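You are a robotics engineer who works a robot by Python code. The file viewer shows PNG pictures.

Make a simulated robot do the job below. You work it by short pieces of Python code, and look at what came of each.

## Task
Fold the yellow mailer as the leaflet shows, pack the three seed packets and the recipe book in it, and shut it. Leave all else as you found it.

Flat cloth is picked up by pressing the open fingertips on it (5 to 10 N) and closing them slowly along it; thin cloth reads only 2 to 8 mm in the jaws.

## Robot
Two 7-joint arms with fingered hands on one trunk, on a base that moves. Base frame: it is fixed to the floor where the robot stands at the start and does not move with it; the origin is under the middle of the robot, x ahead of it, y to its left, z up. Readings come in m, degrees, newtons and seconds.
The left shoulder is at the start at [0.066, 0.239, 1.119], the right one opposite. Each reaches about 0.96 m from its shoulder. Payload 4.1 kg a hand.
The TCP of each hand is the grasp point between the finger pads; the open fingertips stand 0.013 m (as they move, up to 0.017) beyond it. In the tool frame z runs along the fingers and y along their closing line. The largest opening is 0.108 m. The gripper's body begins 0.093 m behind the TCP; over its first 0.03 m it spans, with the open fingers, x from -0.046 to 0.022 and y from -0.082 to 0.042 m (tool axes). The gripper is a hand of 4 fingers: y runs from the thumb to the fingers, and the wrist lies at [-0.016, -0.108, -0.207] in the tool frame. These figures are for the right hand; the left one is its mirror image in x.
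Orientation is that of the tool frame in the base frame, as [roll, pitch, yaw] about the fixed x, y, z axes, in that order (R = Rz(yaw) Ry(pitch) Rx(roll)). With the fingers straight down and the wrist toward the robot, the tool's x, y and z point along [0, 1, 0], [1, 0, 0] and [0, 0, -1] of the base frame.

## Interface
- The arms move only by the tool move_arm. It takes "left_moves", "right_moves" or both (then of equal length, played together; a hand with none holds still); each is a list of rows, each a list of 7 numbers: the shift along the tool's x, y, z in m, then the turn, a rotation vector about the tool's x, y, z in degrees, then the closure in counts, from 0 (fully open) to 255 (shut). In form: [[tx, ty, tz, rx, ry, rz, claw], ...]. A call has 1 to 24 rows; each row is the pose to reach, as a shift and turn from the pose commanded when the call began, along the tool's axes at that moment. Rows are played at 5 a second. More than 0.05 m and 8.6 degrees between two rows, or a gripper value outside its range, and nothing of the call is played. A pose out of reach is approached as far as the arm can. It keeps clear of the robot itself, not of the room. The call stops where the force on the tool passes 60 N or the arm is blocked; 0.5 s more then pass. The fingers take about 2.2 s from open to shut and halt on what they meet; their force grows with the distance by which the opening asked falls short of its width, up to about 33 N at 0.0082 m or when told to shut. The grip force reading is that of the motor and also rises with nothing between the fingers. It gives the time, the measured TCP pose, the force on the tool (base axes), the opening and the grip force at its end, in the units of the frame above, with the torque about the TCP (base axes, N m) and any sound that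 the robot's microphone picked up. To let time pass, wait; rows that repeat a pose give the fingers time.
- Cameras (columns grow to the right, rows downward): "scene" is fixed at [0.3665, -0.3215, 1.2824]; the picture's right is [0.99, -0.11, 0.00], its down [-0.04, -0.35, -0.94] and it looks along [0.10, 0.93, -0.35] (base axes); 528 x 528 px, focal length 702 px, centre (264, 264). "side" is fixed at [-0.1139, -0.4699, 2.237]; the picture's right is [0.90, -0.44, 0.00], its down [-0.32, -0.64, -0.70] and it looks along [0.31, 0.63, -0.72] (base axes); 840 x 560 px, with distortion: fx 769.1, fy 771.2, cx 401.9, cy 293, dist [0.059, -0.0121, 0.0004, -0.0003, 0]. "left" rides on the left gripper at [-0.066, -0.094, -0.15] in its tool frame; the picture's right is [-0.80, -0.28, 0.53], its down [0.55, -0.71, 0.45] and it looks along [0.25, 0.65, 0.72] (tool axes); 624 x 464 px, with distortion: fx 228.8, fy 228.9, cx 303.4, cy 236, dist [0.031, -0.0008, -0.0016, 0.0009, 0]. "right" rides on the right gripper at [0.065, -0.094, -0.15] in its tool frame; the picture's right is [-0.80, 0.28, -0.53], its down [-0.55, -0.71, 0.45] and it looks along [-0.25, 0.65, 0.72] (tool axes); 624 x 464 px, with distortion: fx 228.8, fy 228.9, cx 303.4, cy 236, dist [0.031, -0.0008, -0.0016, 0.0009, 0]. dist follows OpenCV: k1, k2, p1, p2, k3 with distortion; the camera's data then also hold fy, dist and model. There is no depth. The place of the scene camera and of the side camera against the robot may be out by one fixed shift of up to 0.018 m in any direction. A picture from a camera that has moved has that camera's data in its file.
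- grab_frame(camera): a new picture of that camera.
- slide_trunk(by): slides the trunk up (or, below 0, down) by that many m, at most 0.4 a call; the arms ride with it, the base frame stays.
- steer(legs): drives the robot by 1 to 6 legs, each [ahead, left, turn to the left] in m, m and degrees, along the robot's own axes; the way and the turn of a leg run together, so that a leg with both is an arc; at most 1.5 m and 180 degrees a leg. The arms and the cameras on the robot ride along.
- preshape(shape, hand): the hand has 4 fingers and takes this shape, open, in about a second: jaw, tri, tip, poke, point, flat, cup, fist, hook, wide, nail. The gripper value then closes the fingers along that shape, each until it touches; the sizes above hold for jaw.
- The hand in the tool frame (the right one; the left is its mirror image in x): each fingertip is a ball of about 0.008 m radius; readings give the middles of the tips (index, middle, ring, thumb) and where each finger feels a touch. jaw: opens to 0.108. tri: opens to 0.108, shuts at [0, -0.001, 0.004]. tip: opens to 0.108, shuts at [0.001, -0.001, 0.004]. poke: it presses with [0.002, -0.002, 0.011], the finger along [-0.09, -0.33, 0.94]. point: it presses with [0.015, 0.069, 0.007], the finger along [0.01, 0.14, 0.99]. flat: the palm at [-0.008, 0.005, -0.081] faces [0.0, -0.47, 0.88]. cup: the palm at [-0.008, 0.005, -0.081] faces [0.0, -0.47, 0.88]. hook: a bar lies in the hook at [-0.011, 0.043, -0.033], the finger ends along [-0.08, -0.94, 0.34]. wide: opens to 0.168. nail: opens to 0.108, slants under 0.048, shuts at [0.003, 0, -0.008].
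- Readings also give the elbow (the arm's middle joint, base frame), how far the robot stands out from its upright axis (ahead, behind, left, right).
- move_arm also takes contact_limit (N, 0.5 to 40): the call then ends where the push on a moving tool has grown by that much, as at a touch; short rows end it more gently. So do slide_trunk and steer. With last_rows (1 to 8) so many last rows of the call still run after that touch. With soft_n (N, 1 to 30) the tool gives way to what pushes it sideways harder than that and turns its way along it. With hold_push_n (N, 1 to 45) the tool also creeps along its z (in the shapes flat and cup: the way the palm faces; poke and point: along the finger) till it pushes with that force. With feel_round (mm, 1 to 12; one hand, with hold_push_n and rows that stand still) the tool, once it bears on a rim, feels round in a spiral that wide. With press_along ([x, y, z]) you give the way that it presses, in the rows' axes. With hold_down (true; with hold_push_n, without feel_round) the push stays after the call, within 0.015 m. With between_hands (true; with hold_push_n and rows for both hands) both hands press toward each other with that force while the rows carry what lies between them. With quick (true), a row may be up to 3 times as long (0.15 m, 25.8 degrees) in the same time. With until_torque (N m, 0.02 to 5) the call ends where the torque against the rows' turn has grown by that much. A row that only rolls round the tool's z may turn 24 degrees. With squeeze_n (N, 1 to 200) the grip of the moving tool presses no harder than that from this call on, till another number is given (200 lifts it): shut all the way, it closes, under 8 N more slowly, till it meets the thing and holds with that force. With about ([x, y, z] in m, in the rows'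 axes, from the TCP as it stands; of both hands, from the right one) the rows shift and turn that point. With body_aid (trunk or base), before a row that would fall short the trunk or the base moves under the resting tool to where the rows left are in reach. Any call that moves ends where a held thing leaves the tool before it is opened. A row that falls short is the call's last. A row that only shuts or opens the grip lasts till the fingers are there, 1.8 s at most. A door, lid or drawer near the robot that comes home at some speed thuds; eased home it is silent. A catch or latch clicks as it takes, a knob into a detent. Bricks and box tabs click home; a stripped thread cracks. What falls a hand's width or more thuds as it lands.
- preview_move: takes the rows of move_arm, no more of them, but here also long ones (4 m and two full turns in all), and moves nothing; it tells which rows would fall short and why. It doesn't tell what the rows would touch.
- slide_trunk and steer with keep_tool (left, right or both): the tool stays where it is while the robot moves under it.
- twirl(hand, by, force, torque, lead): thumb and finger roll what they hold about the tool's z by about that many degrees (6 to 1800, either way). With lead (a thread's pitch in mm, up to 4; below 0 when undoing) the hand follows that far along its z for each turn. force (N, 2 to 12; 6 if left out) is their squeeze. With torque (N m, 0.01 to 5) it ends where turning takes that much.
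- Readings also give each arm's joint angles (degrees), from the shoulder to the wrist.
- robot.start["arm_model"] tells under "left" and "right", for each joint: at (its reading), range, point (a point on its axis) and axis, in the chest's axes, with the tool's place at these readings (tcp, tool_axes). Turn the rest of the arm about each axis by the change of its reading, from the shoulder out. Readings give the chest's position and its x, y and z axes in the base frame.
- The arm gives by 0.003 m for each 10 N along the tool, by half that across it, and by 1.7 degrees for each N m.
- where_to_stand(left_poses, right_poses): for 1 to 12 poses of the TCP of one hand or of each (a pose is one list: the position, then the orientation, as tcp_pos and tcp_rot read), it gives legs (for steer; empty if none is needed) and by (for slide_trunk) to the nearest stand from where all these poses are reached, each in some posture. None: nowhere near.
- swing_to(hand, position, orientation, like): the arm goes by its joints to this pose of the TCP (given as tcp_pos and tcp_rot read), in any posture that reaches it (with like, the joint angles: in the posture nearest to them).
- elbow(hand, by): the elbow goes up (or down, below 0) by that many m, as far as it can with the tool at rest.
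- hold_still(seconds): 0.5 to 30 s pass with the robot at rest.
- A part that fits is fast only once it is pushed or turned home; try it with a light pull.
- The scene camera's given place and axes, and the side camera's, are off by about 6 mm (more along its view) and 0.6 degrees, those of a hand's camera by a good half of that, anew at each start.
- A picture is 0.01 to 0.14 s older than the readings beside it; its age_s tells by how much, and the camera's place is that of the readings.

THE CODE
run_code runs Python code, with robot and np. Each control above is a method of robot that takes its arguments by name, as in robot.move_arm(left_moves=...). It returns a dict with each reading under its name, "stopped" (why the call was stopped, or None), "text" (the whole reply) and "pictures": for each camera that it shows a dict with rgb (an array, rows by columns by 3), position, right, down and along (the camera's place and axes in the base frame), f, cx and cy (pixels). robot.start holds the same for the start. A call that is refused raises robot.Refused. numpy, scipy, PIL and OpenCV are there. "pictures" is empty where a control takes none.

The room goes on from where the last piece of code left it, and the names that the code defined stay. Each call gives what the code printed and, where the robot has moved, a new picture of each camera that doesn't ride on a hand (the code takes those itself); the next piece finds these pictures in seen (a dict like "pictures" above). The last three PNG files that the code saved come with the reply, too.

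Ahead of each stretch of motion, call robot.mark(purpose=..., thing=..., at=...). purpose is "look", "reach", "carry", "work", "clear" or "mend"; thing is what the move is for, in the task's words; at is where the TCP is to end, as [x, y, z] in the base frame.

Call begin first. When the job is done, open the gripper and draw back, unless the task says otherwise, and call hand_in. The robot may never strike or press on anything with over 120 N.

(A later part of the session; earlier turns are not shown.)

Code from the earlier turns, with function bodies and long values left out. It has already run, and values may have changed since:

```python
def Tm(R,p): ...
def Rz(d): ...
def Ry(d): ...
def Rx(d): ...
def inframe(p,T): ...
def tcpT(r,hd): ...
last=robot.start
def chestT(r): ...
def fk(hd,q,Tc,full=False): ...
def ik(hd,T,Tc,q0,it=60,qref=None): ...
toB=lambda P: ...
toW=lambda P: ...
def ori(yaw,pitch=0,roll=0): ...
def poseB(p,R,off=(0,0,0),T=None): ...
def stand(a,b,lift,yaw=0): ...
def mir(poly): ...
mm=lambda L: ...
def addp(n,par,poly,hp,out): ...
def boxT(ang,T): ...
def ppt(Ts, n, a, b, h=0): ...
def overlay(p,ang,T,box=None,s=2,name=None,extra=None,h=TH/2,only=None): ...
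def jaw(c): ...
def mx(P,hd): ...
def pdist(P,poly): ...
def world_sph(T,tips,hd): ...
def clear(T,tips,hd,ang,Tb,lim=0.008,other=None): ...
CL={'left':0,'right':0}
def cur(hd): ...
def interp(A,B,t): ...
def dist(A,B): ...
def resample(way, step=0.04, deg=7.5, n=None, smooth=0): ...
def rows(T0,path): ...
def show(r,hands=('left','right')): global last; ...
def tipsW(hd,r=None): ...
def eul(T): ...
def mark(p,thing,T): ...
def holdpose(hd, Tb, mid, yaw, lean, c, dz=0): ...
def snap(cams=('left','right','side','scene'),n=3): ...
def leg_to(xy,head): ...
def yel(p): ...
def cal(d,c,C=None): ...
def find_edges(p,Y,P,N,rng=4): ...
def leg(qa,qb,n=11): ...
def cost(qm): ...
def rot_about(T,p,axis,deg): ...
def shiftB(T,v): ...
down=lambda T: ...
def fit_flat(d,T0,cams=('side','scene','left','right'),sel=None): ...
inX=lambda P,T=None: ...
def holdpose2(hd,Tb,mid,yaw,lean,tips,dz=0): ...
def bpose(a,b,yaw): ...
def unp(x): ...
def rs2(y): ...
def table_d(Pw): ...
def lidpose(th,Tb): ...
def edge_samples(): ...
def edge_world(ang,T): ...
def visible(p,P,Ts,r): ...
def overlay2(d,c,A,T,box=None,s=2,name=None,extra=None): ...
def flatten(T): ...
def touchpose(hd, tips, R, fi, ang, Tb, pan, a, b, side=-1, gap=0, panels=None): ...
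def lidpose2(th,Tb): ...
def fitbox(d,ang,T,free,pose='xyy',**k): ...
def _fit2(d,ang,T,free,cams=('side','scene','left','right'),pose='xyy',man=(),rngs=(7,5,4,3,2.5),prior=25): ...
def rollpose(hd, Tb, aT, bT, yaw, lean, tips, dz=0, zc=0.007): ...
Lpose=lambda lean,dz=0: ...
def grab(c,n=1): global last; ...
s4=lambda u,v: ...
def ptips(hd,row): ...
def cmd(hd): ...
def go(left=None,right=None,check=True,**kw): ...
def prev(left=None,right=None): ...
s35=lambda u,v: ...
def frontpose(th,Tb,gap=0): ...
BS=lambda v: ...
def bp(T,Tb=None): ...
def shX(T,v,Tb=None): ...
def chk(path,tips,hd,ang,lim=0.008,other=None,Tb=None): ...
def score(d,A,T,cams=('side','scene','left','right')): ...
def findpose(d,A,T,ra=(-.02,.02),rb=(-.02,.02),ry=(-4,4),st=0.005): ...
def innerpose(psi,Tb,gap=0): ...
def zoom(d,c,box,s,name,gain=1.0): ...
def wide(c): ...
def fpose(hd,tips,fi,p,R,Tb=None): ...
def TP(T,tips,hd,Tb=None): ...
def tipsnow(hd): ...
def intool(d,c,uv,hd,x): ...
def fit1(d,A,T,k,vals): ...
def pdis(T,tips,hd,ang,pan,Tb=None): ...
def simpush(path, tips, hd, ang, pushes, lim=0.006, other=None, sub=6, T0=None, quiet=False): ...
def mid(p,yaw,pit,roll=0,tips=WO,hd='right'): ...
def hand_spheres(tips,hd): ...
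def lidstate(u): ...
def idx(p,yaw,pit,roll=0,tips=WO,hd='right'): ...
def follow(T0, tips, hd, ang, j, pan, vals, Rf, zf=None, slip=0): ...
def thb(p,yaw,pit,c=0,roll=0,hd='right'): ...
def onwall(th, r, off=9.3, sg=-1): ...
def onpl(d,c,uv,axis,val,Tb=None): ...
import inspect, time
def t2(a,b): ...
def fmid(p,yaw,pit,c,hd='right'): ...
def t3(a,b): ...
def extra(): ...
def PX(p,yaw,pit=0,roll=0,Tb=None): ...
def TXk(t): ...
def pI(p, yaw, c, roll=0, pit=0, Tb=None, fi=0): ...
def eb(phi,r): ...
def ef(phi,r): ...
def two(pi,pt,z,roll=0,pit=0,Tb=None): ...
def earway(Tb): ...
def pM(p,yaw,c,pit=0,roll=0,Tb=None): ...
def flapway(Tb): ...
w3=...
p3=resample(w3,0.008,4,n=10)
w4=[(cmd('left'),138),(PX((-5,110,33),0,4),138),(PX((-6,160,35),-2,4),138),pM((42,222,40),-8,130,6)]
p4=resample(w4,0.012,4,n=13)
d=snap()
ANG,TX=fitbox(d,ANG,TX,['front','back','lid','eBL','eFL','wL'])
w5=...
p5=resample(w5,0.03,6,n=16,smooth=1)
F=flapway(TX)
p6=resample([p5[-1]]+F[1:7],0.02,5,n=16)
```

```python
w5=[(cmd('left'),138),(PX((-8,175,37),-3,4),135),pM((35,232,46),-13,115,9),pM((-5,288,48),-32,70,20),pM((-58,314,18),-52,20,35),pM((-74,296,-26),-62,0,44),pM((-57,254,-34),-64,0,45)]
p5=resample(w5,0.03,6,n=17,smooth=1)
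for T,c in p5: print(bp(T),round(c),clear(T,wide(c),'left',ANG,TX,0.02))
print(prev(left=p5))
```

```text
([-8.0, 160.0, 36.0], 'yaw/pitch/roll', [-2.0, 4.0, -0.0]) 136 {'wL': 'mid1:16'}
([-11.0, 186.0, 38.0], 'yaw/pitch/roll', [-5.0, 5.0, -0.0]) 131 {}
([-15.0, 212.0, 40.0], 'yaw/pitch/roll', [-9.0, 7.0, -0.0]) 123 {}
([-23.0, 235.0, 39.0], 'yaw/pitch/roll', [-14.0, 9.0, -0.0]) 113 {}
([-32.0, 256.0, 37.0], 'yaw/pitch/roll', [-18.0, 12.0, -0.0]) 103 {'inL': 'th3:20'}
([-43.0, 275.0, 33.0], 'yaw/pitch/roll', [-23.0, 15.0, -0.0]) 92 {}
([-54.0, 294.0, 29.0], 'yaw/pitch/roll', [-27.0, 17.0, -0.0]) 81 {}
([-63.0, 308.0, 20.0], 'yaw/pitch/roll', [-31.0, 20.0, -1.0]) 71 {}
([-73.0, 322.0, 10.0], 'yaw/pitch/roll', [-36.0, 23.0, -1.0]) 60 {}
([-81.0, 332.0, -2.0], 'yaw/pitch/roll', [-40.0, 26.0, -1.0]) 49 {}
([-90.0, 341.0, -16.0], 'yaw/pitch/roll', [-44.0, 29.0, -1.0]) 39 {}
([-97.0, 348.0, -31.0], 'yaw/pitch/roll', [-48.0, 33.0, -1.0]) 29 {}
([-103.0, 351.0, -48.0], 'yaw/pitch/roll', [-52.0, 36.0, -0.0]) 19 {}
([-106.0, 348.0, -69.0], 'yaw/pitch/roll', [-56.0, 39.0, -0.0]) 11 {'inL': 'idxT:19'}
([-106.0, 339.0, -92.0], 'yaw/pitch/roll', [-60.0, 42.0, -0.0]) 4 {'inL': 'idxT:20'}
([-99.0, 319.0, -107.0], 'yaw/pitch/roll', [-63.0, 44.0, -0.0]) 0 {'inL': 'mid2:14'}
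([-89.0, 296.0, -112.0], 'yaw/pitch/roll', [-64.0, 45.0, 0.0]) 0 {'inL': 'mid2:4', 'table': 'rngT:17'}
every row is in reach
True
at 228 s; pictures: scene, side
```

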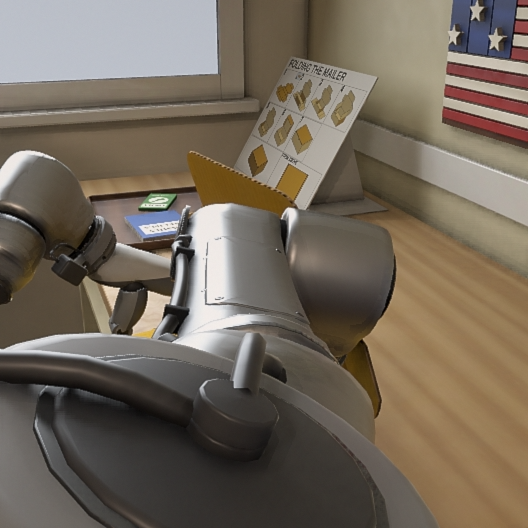

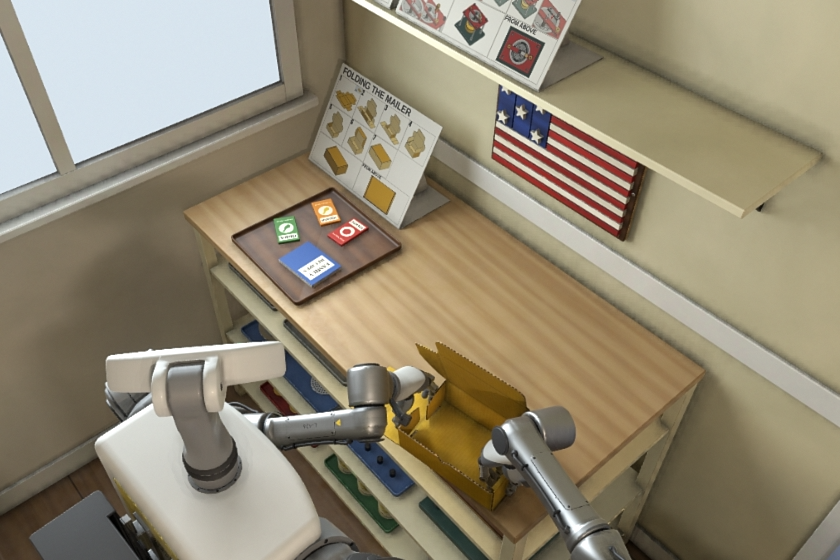

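```python
mark('reach','left side flap: under its far edge',p5[15][0])
r=go(left=p5[:16])
extra()
time.sleep(0.8); d=snap()
ANG,TX=fitbox(d,ANG,TX,['front','back','lid','eBL','eFL','wL'])
overlay2(d,'left',ANG,TX,s=2,name='o_left.png')
overlay2(d,'right',ANG,TX,box=(280,0,600,260),s=4,name='o_right.png')
```

```text
t 232.0 stopped: None {'right_still pressing with': 18, "left joints allow a turn about the tool's z of": [220.0, -120.0], 'stops so far': '1, the hardest at 62 N'}
  left B [-240.7  196.7 -108.3] F [-0.5  0.4  0.4] M [-0. -0.  0.] w 0.153 g 0.0 q [  2  60 -60  86  17  45  18] elb [-0.6  0.5  0.2] {}
  right B [-121.1 -226.6   15.5] F [ 0.2 -1.1 16.9] M [ 0.1  0.  -0.1] w 0.012 g 25.8 q [ 56  47 -69 108  82 -66 -38] elb [-0.3 -0.6  0.3] {'right_touch': [[0.0099, 0.009, 0.0042], [-0.0085, 0.0077, 0.0059], [-0.0269, 0.003, 0.0], [0.0, -0.0031, 0.0012]]}
['t: 232.0', 'stops so far: 1, the hardest at 62 N']
box [-106.3 -109.9    0. ] rpy [0.  0.  6.7] {'front': (83.5, 89), 'back': (88.0, 0), 'lid': (21.2, 0), 'eBL': (80.9, 70), 'eFL': (85.9, 76), 'wL': (0.5, 82)} res 0.44
at 232 s; pictures: scene, side, o_left.png, o_right.png
```

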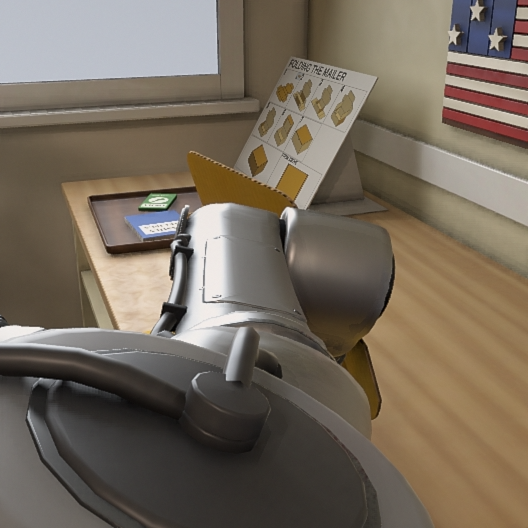

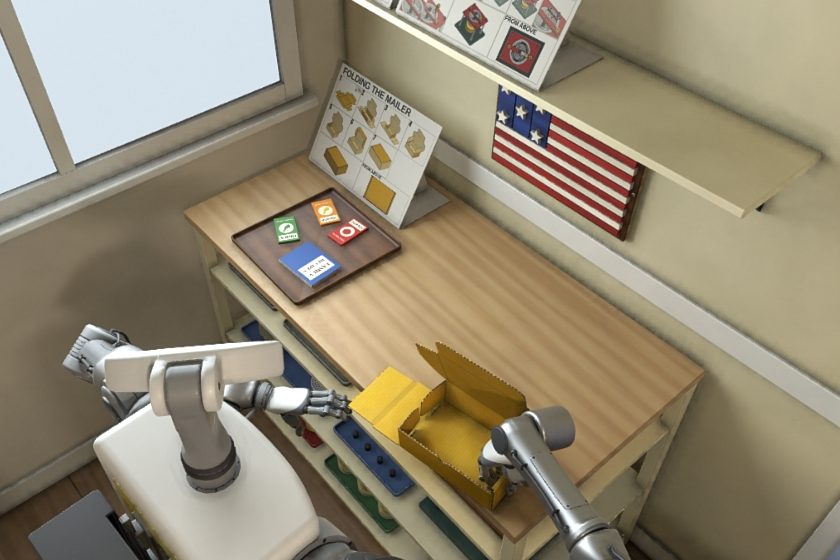

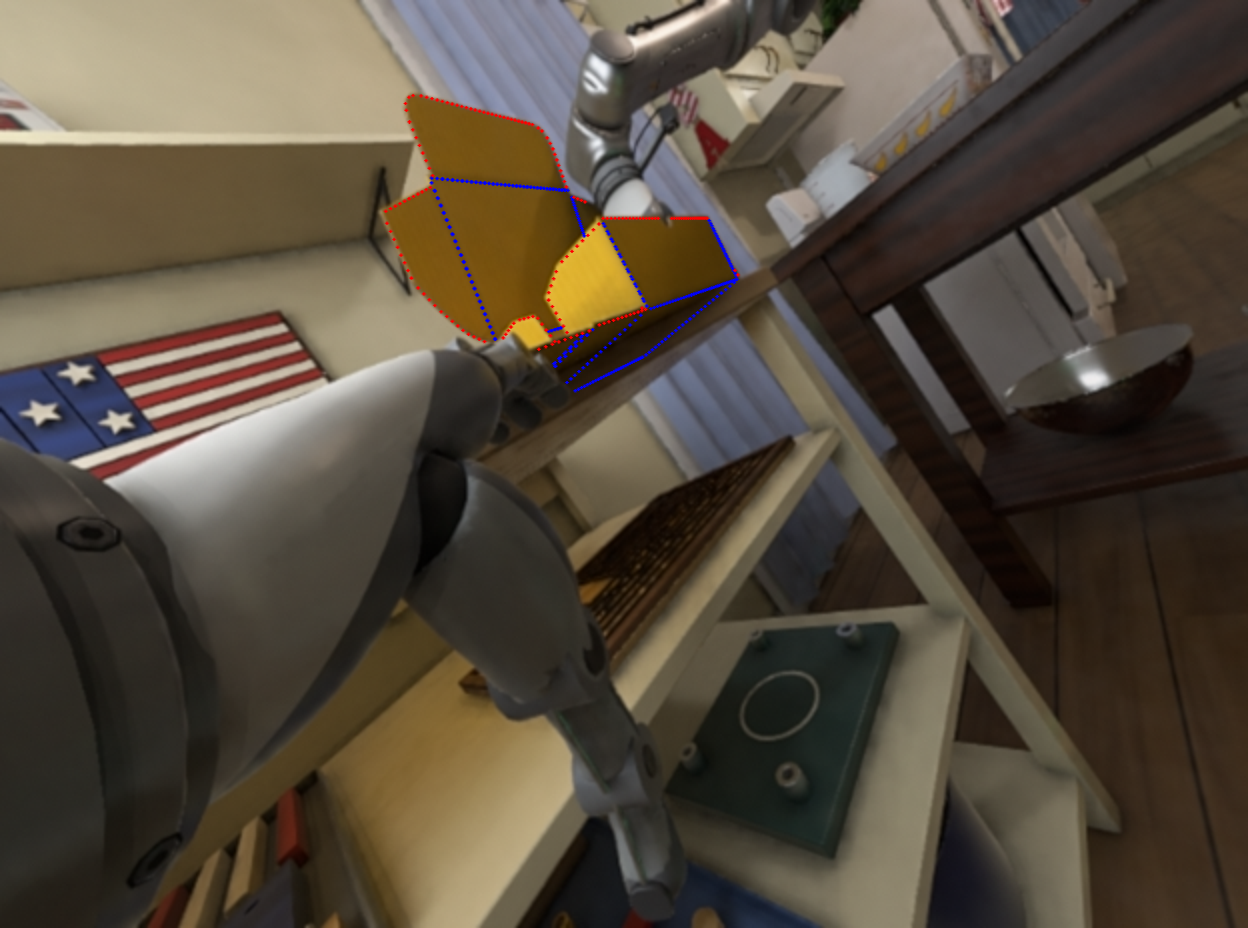

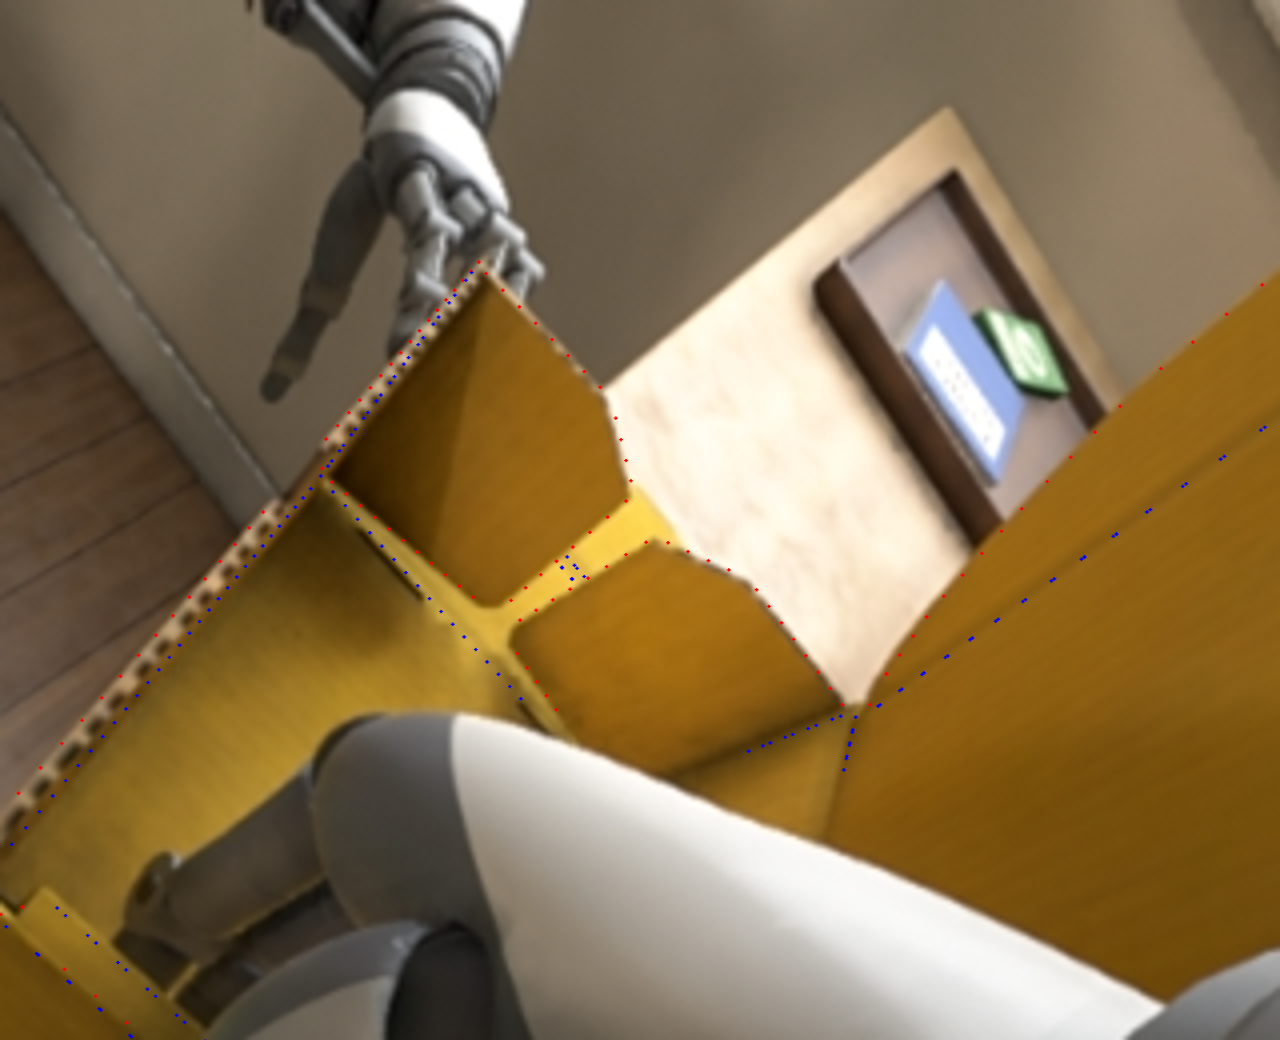

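```python
def polar(th,r_,a,yw,pit,c):
    t=np.radians(th); return pM((a,118.3+r_*np.cos(t),-1.5+r_*np.sin(t)),yw,c,pit)
w6=[(cmd('left'),0),pM((-57,254,-32),-64,0,45),pM((-54,247,-18),-65,0,45),polar(4,129,-51,-66,45,0),polar(14,128,-49,-67,45,0)]
p6=resample(w6,0.012,5,n=9)
A_=simpush(p6,wide,'left',{**ANG,'outL':0},{'outL':('inL',1)},lim=0.015,T0=cmd('left'))
mark('work','left side wall: fold it up',p6[-1][0])
r=go(left=p6,contact_limit=8)
extra()
time.sleep(0.8); d=snap()
ANG['outL']=24
for c in ['left','side']:
    overlay2(d,c,ANG,TX,box=None if c=='left' else (300,300,600,540),s=2 if c=='left' else 4,name=f'o_{c}.png')
overlay2(d,'right',ANG,TX,box=(220,0,600,380),s=3,name='o_right.png')
```

```text
0 [-62.0, 270.0, -30.0] {'outL': 0} {} {'inL': 'mid2:9'}
1 [-59.0, 260.0, -31.0] {'outL': 0} {} {'inL': 'mid2:4'}
2 [-56.0, 252.0, -29.0] {'outL': 1} {'outL': ('mid2', [67, 276])} {}
3 [-54.0, 248.0, -20.0] {'outL': 5} {'outL': ('mid2', [67, 274])} {'table': 'rngT:15'}
4 [-53.0, 247.0, -10.0] {'outL': 9} {'outL': ('mid2', [65, 273])} {'table': 'rngT:13'}
5 [-52.0, 247.0, -0.0] {'outL': 12} {'outL': ('mid2', [64, 274])} {'table': 'rngT:12'}
6 [-51.0, 247.0, 10.0] {'outL': 16} {'outL': ('mid2', [60, 272])} {'table': 'rngT:15'}
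7 [-50.0, 245.0, 20.0] {'outL': 20} {'outL': ('mid2', [59, 272])} {}
8 [-49.0, 242.0, 29.0] {'outL': 23} {'outL': ('mid2', [58, 273])} {}
t 236.2 stopped: None {'right_still pressing with': 18, "left joints allow a turn about the tool's z of": [230.0, -160.0], 'stops so far': '1, the hardest at 62 N'}
  left B [-217.1  165.8  -47.9] F [ 0.3  0.4 -1. ] M [-0.   0.1  0. ] w 0.1678 g 0.1 q [  6  64 -60  96  15  39  23] elb [-0.6  0.5  0.2] {'left_touch': [None, [0.0078, 0.103, -0.04], None, None]}
  right B [-121.  -226.8   15.4] F [-0.7 -3.3 16.9] M [ 0.2  0.1 -0.1] w 0.0122 g 25.3 q [ 56  47 -69 108  82 -66 -38] elb [-0.3 -0.6  0.3] {'right_touch': [[0.0099, 0.0092, 0.0043], [-0.0073, 0.0074, 0.0072], None, [-0.0003, -0.0029, 0.0016]]}
['t: 236.2', 'stops so far: 1, the hardest at 62 N']
at 236 s; pictures: scene, side, o_left.png, o_side.png, o_right.png
```

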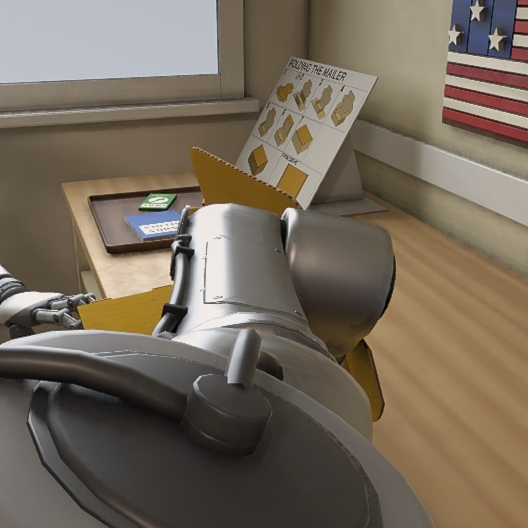

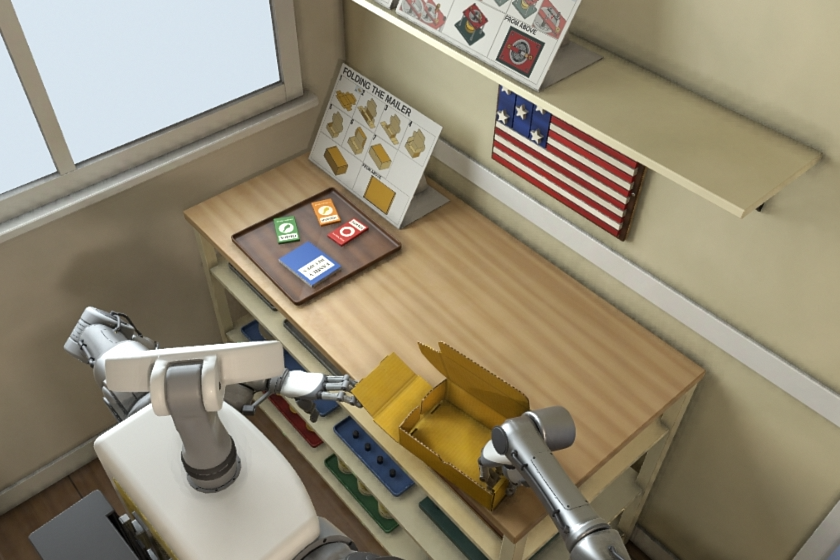

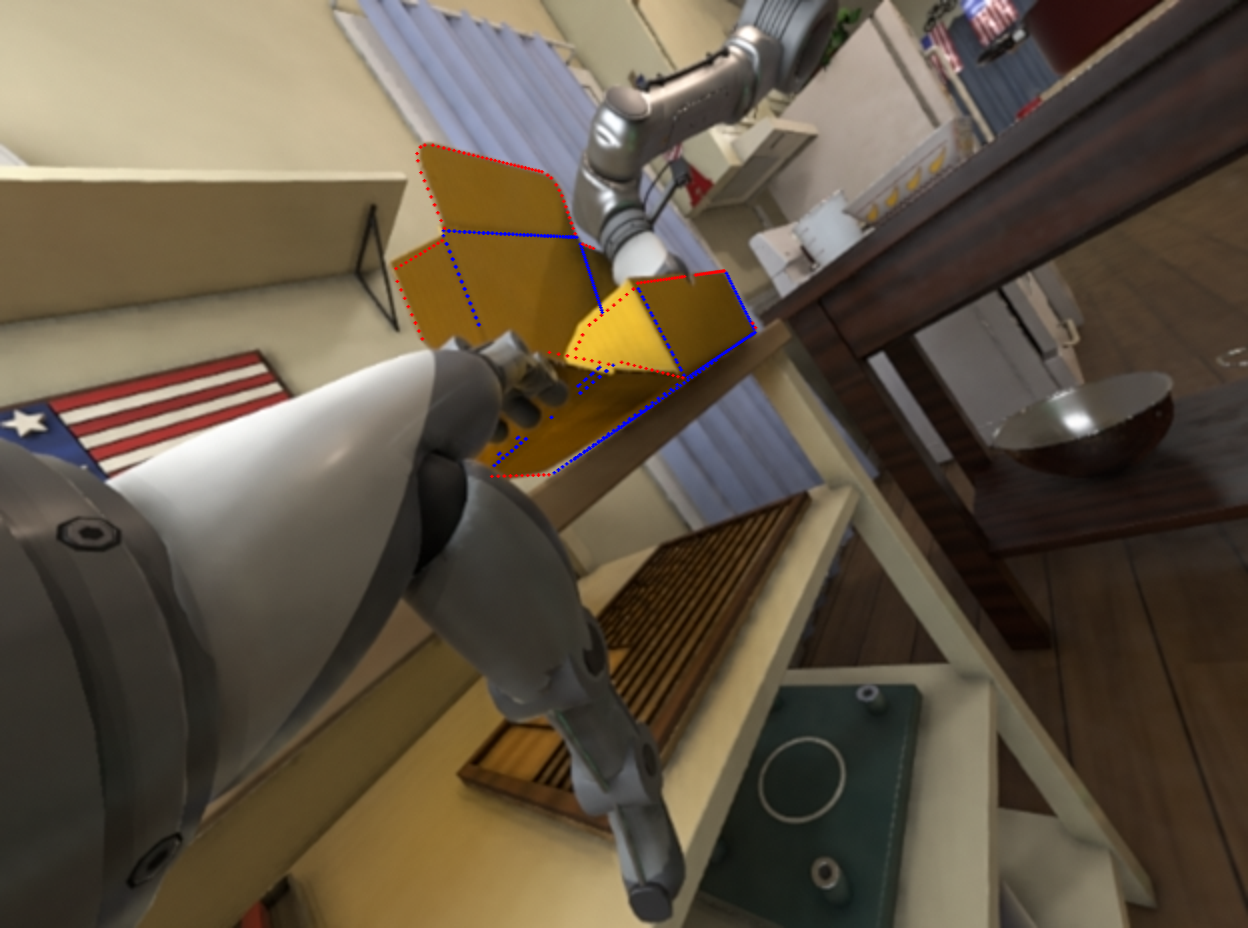

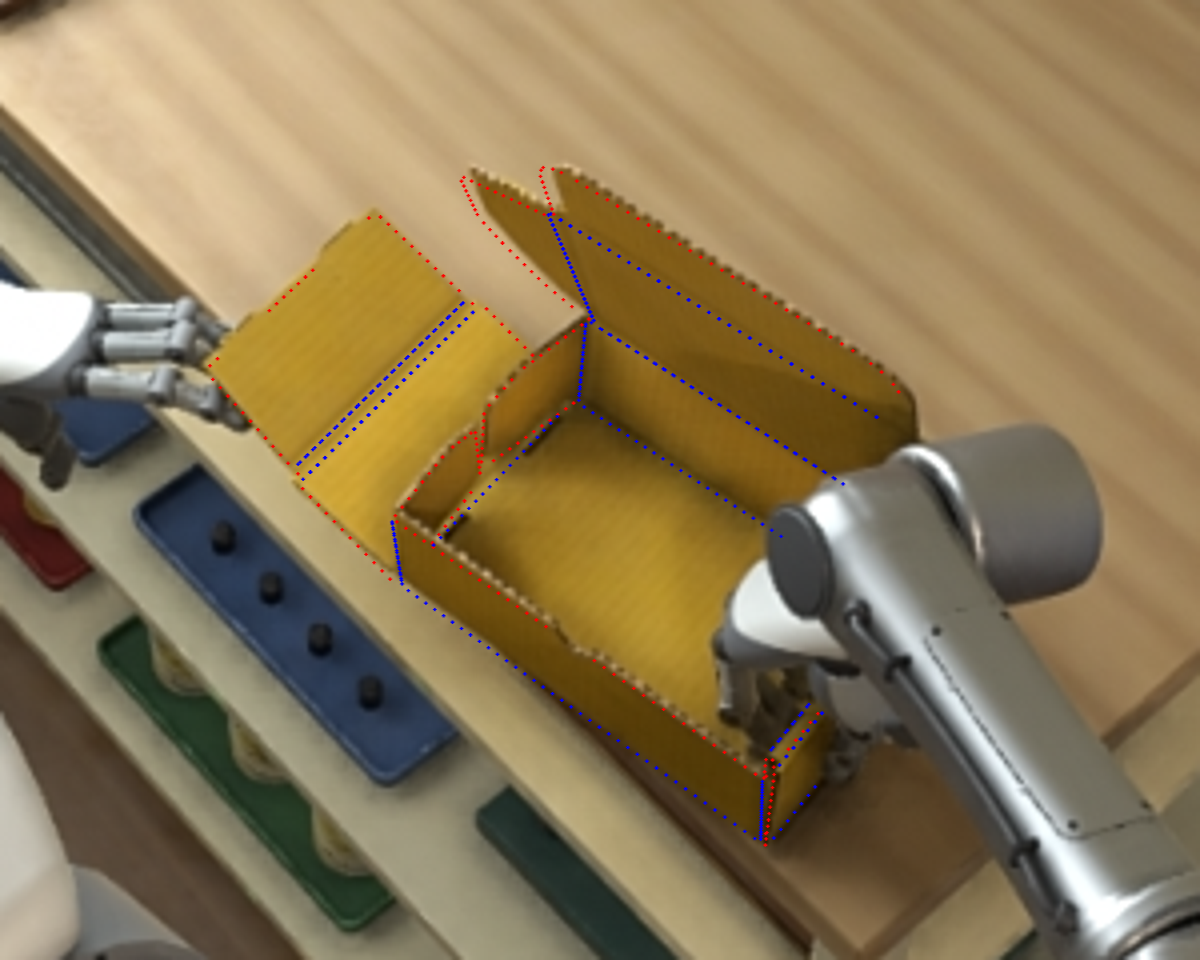

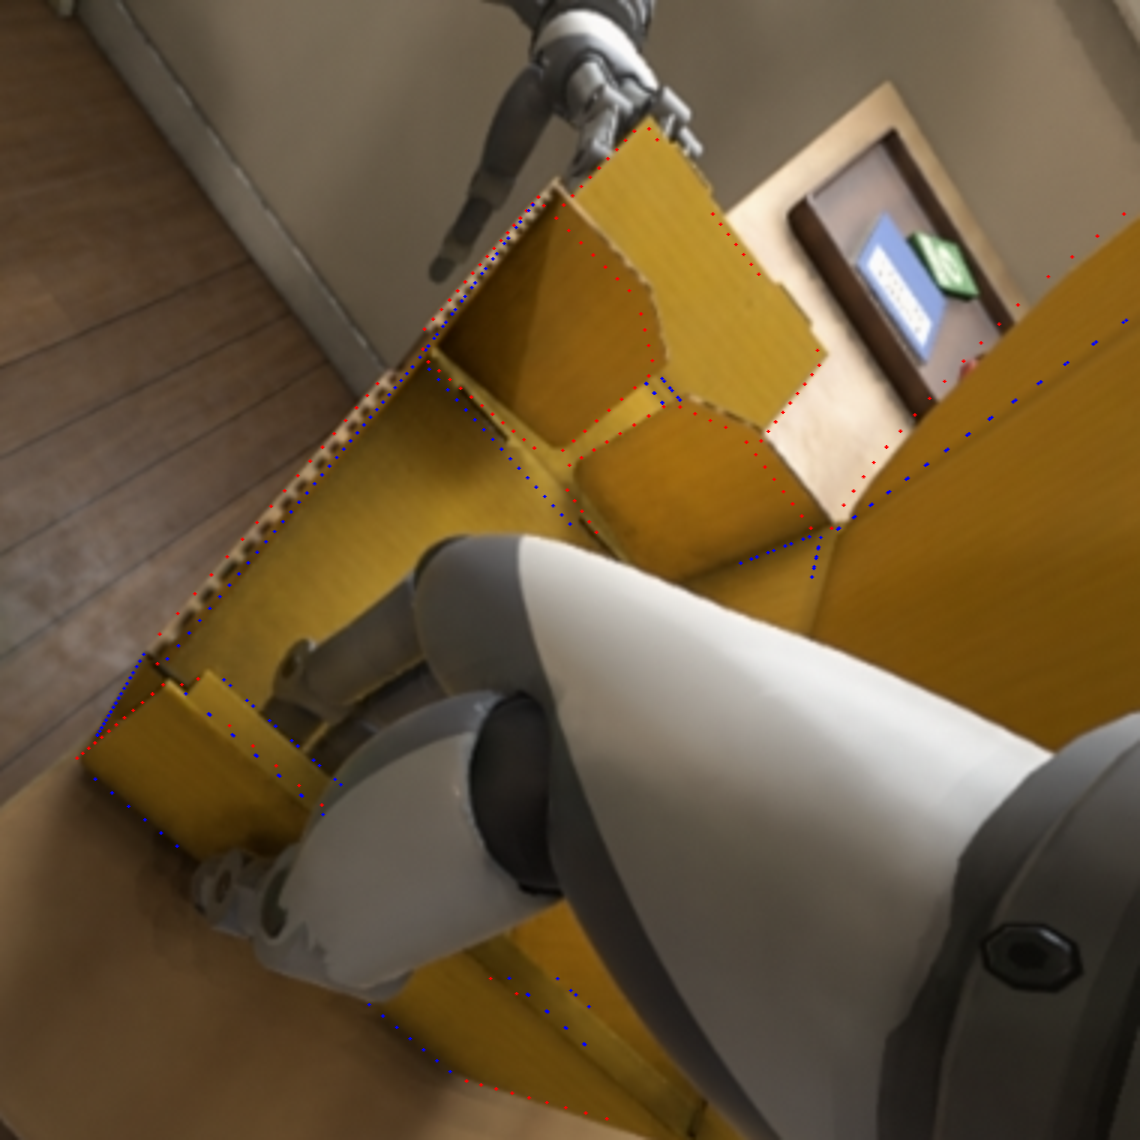

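```python
w7=[(cmd('left'),0),polar(28,127,-44,-69,44,10),polar(45,126,-40,-72,42,40),polar(65,125,-35,-77,38,80),polar(84.5,123,-30,-83,35,100)]
p7=resample(w7,0.02,5,n=12)
A_=simpush(p7,wide,'left',{**ANG,'outL':24},{'outL':('inL',1)},lim=0.015,T0=cmd('left'))
mark('work','left side wall: fold it up',p7[-1][0])
r=go(left=p7,contact_limit=8)
extra()
time.sleep(0.8); d=snap()
ANG.update(outL=90,eBL=89,eFL=89)
for c in ['left','side']:
    overlay2(d,c,ANG,TX,box=None if c=='left' else (300,300,600,540),s=2 if c=='left' else 4,name=f'o_{c}.png')
overlay2(d,'right',ANG,TX,box=(220,0,600,380),s=3,name='o_right.png')
```

```text
0 [-47.0, 237.0, 42.0] {'outL': 29} {'outL': ('mid2', [54, 268])} {}
1 [-45.0, 232.0, 54.0] {'outL': 34} {'outL': ('mid2', [50, 264])} {}
2 [-43.0, 225.0, 64.0] {'outL': 39} {'outL': ('mid2', [47, 263])} {}
3 [-42.0, 218.0, 74.0] {'outL': 44} {'outL': ('mid2', [46, 263])} {}
4 [-41.0, 211.0, 83.0] {'outL': 49} {'outL': ('mid2', [44, 264])} {}
5 [-39.0, 202.0, 91.0] {'outL': 54} {'outL': ('mid2', [42, 263])} {}
6 [-38.0, 191.0, 98.0] {'outL': 60} {'outL': ('idxT', [56, 238])} {}
7 [-36.0, 181.0, 104.0] {'outL': 65} {'outL': ('idxT', [55, 239])} {}
8 [-35.0, 172.0, 111.0] {'outL': 71} {'outL': ('idxT', [54, 241])} {}
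9 [-33.0, 158.0, 114.0] {'outL': 77} {'outL': ('idxT', [52, 238])} {}
10 [-32.0, 143.0, 117.0] {'outL': 84} {'outL': ('idxT', [51, 238])} {}
11 [-30.0, 130.0, 121.0] {'outL': 90} {'outL': ('idxT', [49, 240])} {}
t 244.3 stopped: stopped in row 12 (left hand): the force on the tool changed by as much as was asked; the commanded pose now lies on the row's line, as far along as the tool got {'right_still pressing with': 18, "left joints allow a turn about the tool's z of": [360.0, -170.0], 'stops so far': '1, the hardest at 62 N', 'stopped in row 12 (left hand)': "the force on the tool changed by as much as was asked; the commanded pose now lies on the row's line, as far along as the tool got"}
  left B [-176.3   73.6   86.7] F [-1.5  5.1 -3.7] M [-0.1 -0.   0. ] w 0.1028 g 0.0 q [ 35  73 -76 111   3  25  48] elb [-0.5  0.5  0.3] {'left_touch': [None, [0.0082, 0.0738, -0.0099], None, None]}
  right B [-120.  -227.1   17.1] F [-0.1 -9.1 17.2] M [ 1.2  0.2 -0.2] w 0.0144 g 25.0 q [ 55  47 -68 108  82 -65 -39] elb [-0.3 -0.6  0.3] {'right_touch': [[0.0115, 0.0088, 0.0059], [-0.0056, 0.0074, 0.0093], [-0.0265, 0.0022, 0.0014], [0.001, -0.0191, -0.0352]]}
['t: 244.3', 'stops so far: 1, the hardest at 62 N', "stopped in row 12 (left hand): the force on the tool changed by as much as was asked; the commanded pose now lies on the row's line, as far along as the tool got"]
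at 244 s; pictures: scene, side, o_left.png, o_side.png, o_right.png
```

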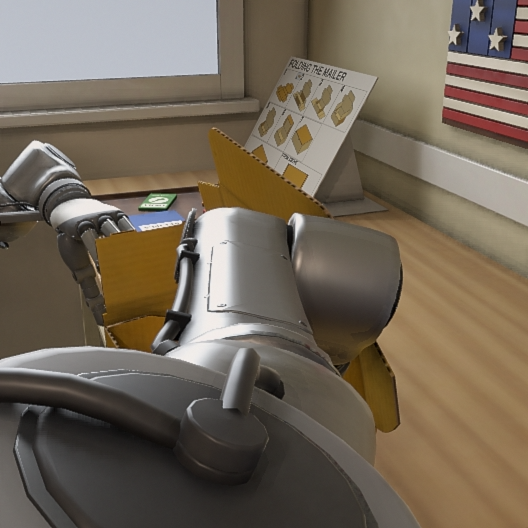

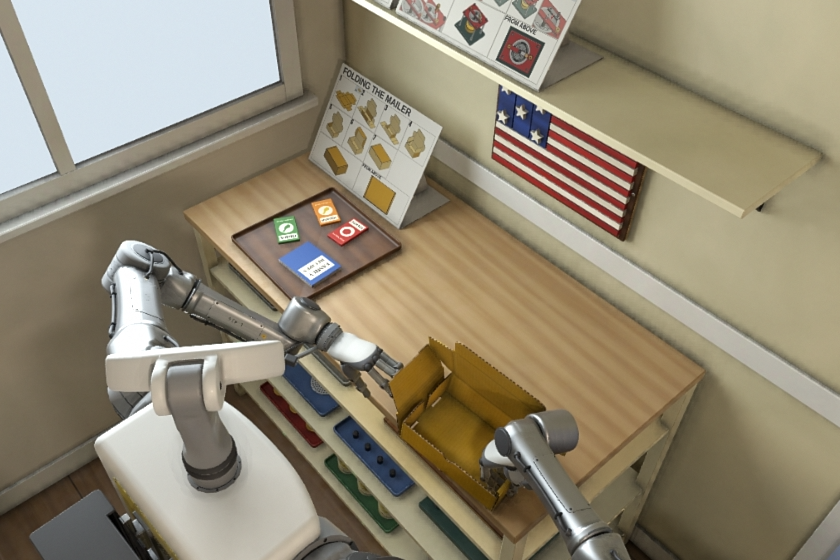

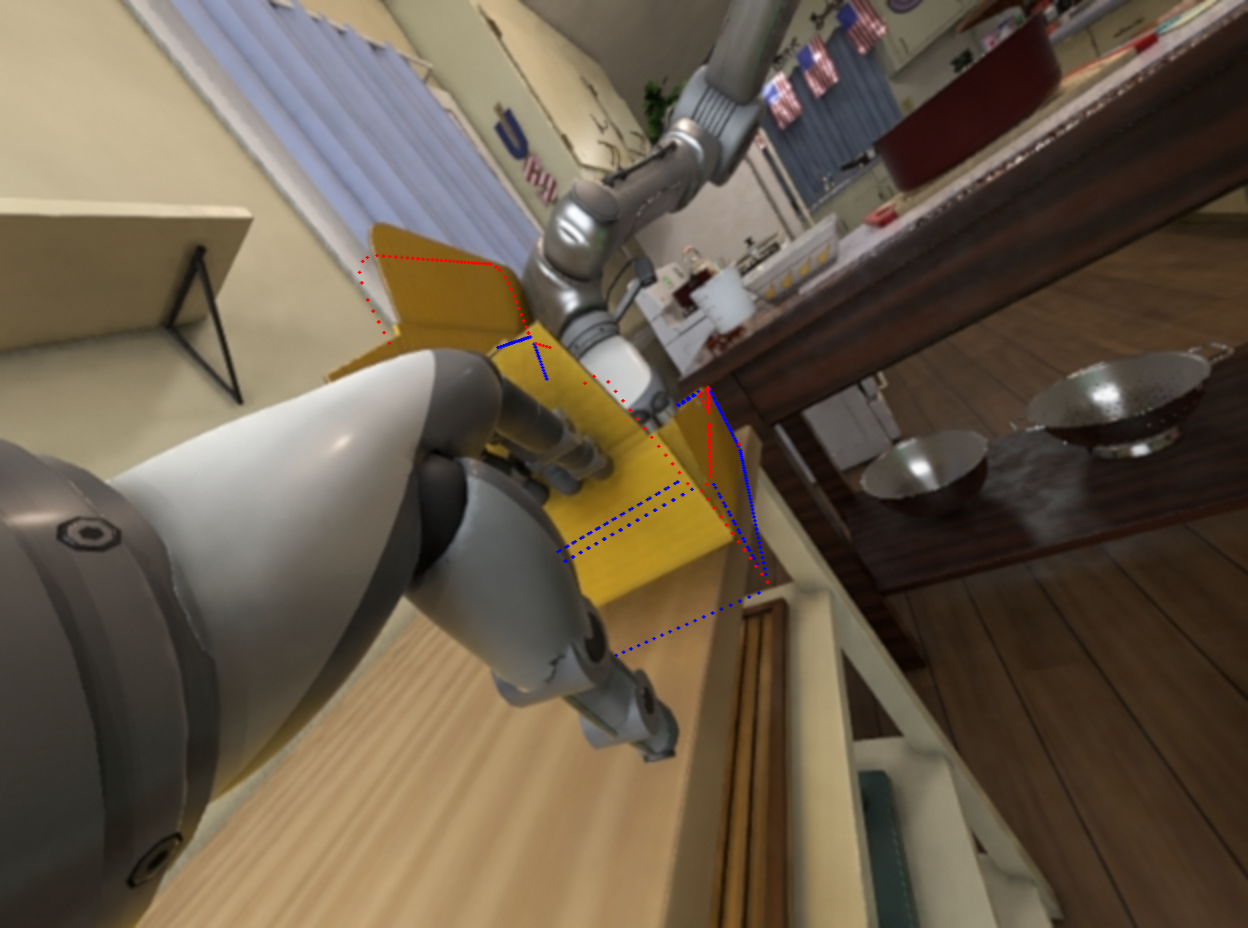

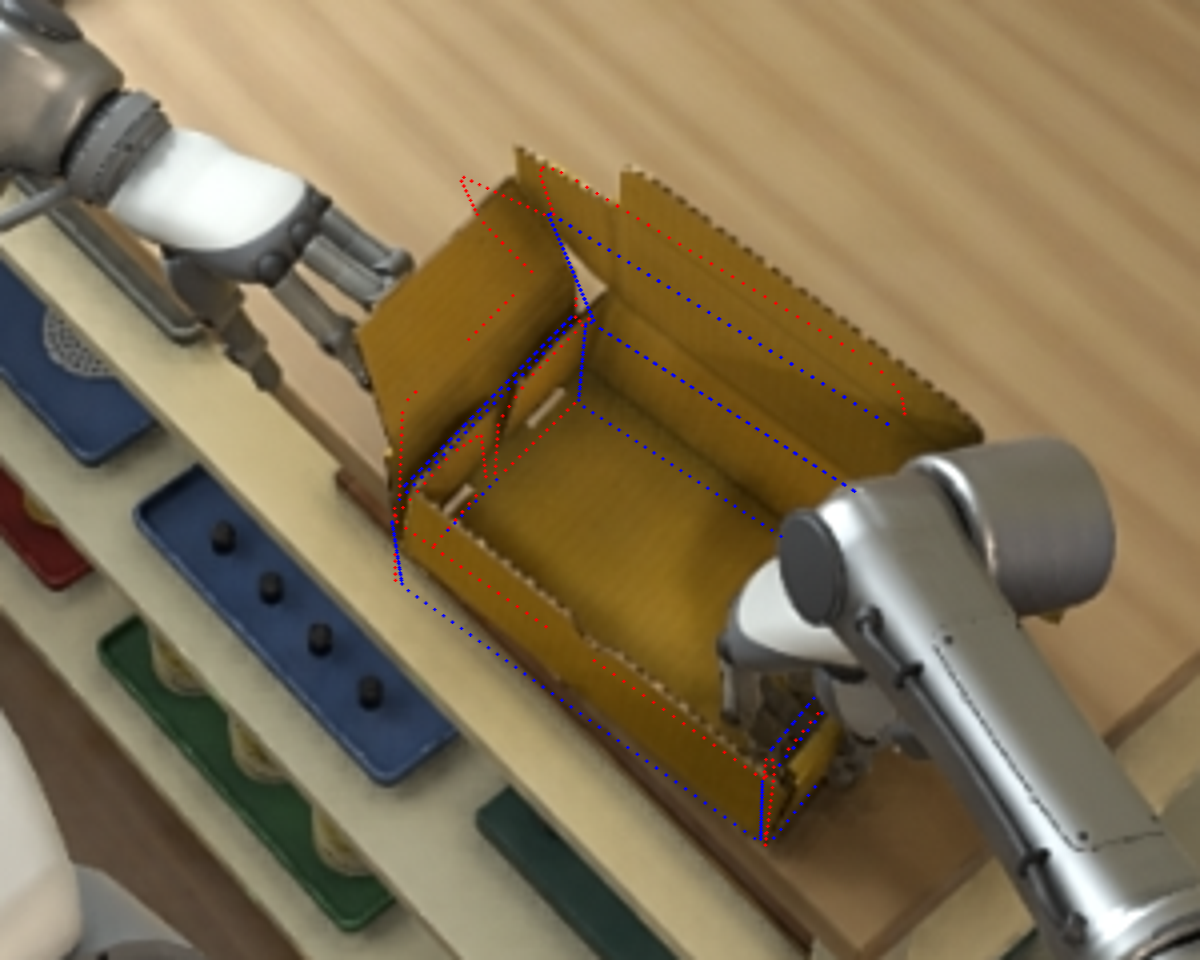

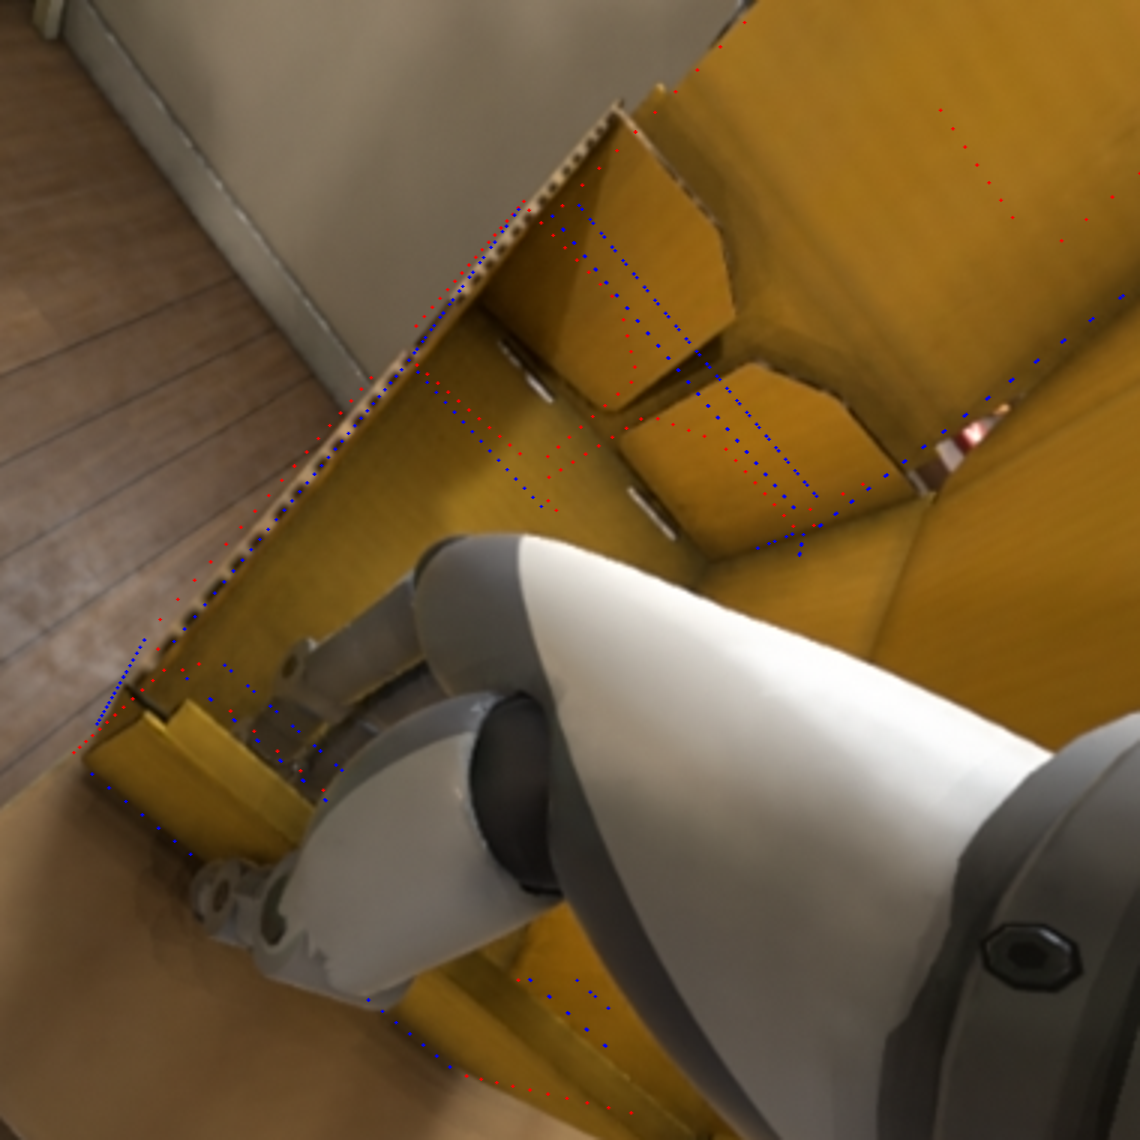

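```python
print(bp(cmd('left')),CL)
CL['left']=100
w8=[(cmd('left'),100),polar(66,126,-33,-81,35,100),polar(50,132,-33,-78,33,100),polar(40,150,-33,-75,30,115),polar(44,180,-30,-70,27,150)]
p8=resample(w8,0.016,5,n=11,smooth=1)
for T,c in p8: print(bp(T),round(c),clear(T,wide(c),'left',{**ANG,'outL':45},TX,0.015))
mark('mend','left side flap: let it back off the lid wing',p8[-1][0])
r=go(left=p8)
extra()
time.sleep(0.8); d=snap()
ANG=fit1(d,ANG,TX,'outL',np.arange(20,70,2))
ANG,TX=fitbox(d,ANG,TX,['front','back','lid','outL','spL','wL','eBL','eFL'])
for c in ['left','side']:
    overlay2(d,c,ANG,TX,box=None if c=='left' else (300,300,600,540),s=2 if c=='left' else 4,name=f'o_{c}.png')
overlay2(d,'right',ANG,TX,box=(220,0,600,380),s=3,name='o_right.png')
```

```text
([-48.0, 187.0, 87.0], 'yaw/pitch/roll', [-82.0, 36.0, 0.0]) {'left': np.float64(100.0), 'right': 255}
([-49.0, 198.0, 86.0], 'yaw/pitch/roll', [-82.0, 35.0, 0.0]) 100 {}
([-50.0, 209.0, 84.0], 'yaw/pitch/roll', [-81.0, 35.0, 0.0]) 100 {}
([-51.0, 221.0, 81.0], 'yaw/pitch/roll', [-81.0, 35.0, -0.0]) 100 {}
([-52.0, 231.0, 78.0], 'yaw/pitch/roll', [-80.0, 34.0, -0.0]) 100 {}
([-53.0, 242.0, 74.0], 'yaw/pitch/roll', [-79.0, 34.0, -0.0]) 100 {'inL': 'rngT:10'}
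([-54.0, 253.0, 72.0], 'yaw/pitch/roll', [-78.0, 33.0, -0.0]) 103 {'inL': 'rngT:-1'}
([-54.0, 265.0, 71.0], 'yaw/pitch/roll', [-76.0, 31.0, -0.0]) 108 {'inL': 'idxT:-8'}
([-55.0, 274.0, 75.0], 'yaw/pitch/roll', [-75.0, 30.0, -0.0]) 117 {'inL': 'idxT:-6'}
([-54.0, 279.0, 85.0], 'yaw/pitch/roll', [-73.0, 29.0, -0.0]) 128 {'inL': 'idxT:-0'}
([-54.0, 280.0, 96.0], 'yaw/pitch/roll', [-72.0, 28.0, -0.0]) 139 {'inL': 'idxT:6'}
([-53.0, 282.0, 108.0], 'yaw/pitch/roll', [-70.0, 27.0, -0.0]) 150 {}
t 247.0 stopped: None {'right_still pressing with': 18, "left joints allow a turn about the tool's z of": [360.0, -160.0], 'stops so far': '1, the hardest at 62 N'}
  left B [-193.4  164.7  107.8] F [-0.6  0.6 -1. ] M [-0. -0.  0.] w 0.0717 g 0.1 q [ 28  88 -70 120   7  17  50] elb [-0.5  0.5  0.4] {}
  right B [-119.5 -225.2   14.2] F [-1.4 -1.  17.9] M [ 0.1  0.1 -0.1] w 0.0132 g 24.8 q [ 56  46 -69 107  81 -66 -38] elb [-0.3 -0.6  0.3] {'right_touch': [[0.0092, 0.0096, 0.0031], [-0.0094, 0.0073, 0.0045], None, [0.0008, -0.0028, 0.0006]]}
['t: 247.0', 'stops so far: 1, the hardest at 62 N']
box [-106.3 -108.5    0. ] rpy [0.  0.  7.3] {'front': (85.4, 99), 'back': (86.1, 0), 'lid': (23.2, 0), 'outL': (32.2, 32), 'spL': (5.8, 3), 'wL': (1.6, 53), 'eBL': (82.3, 77), 'eFL': (85.1, 83)} res 0.52
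at 247 s; pictures: scene, side, o_left.png, o_side.png, o_right.png
```

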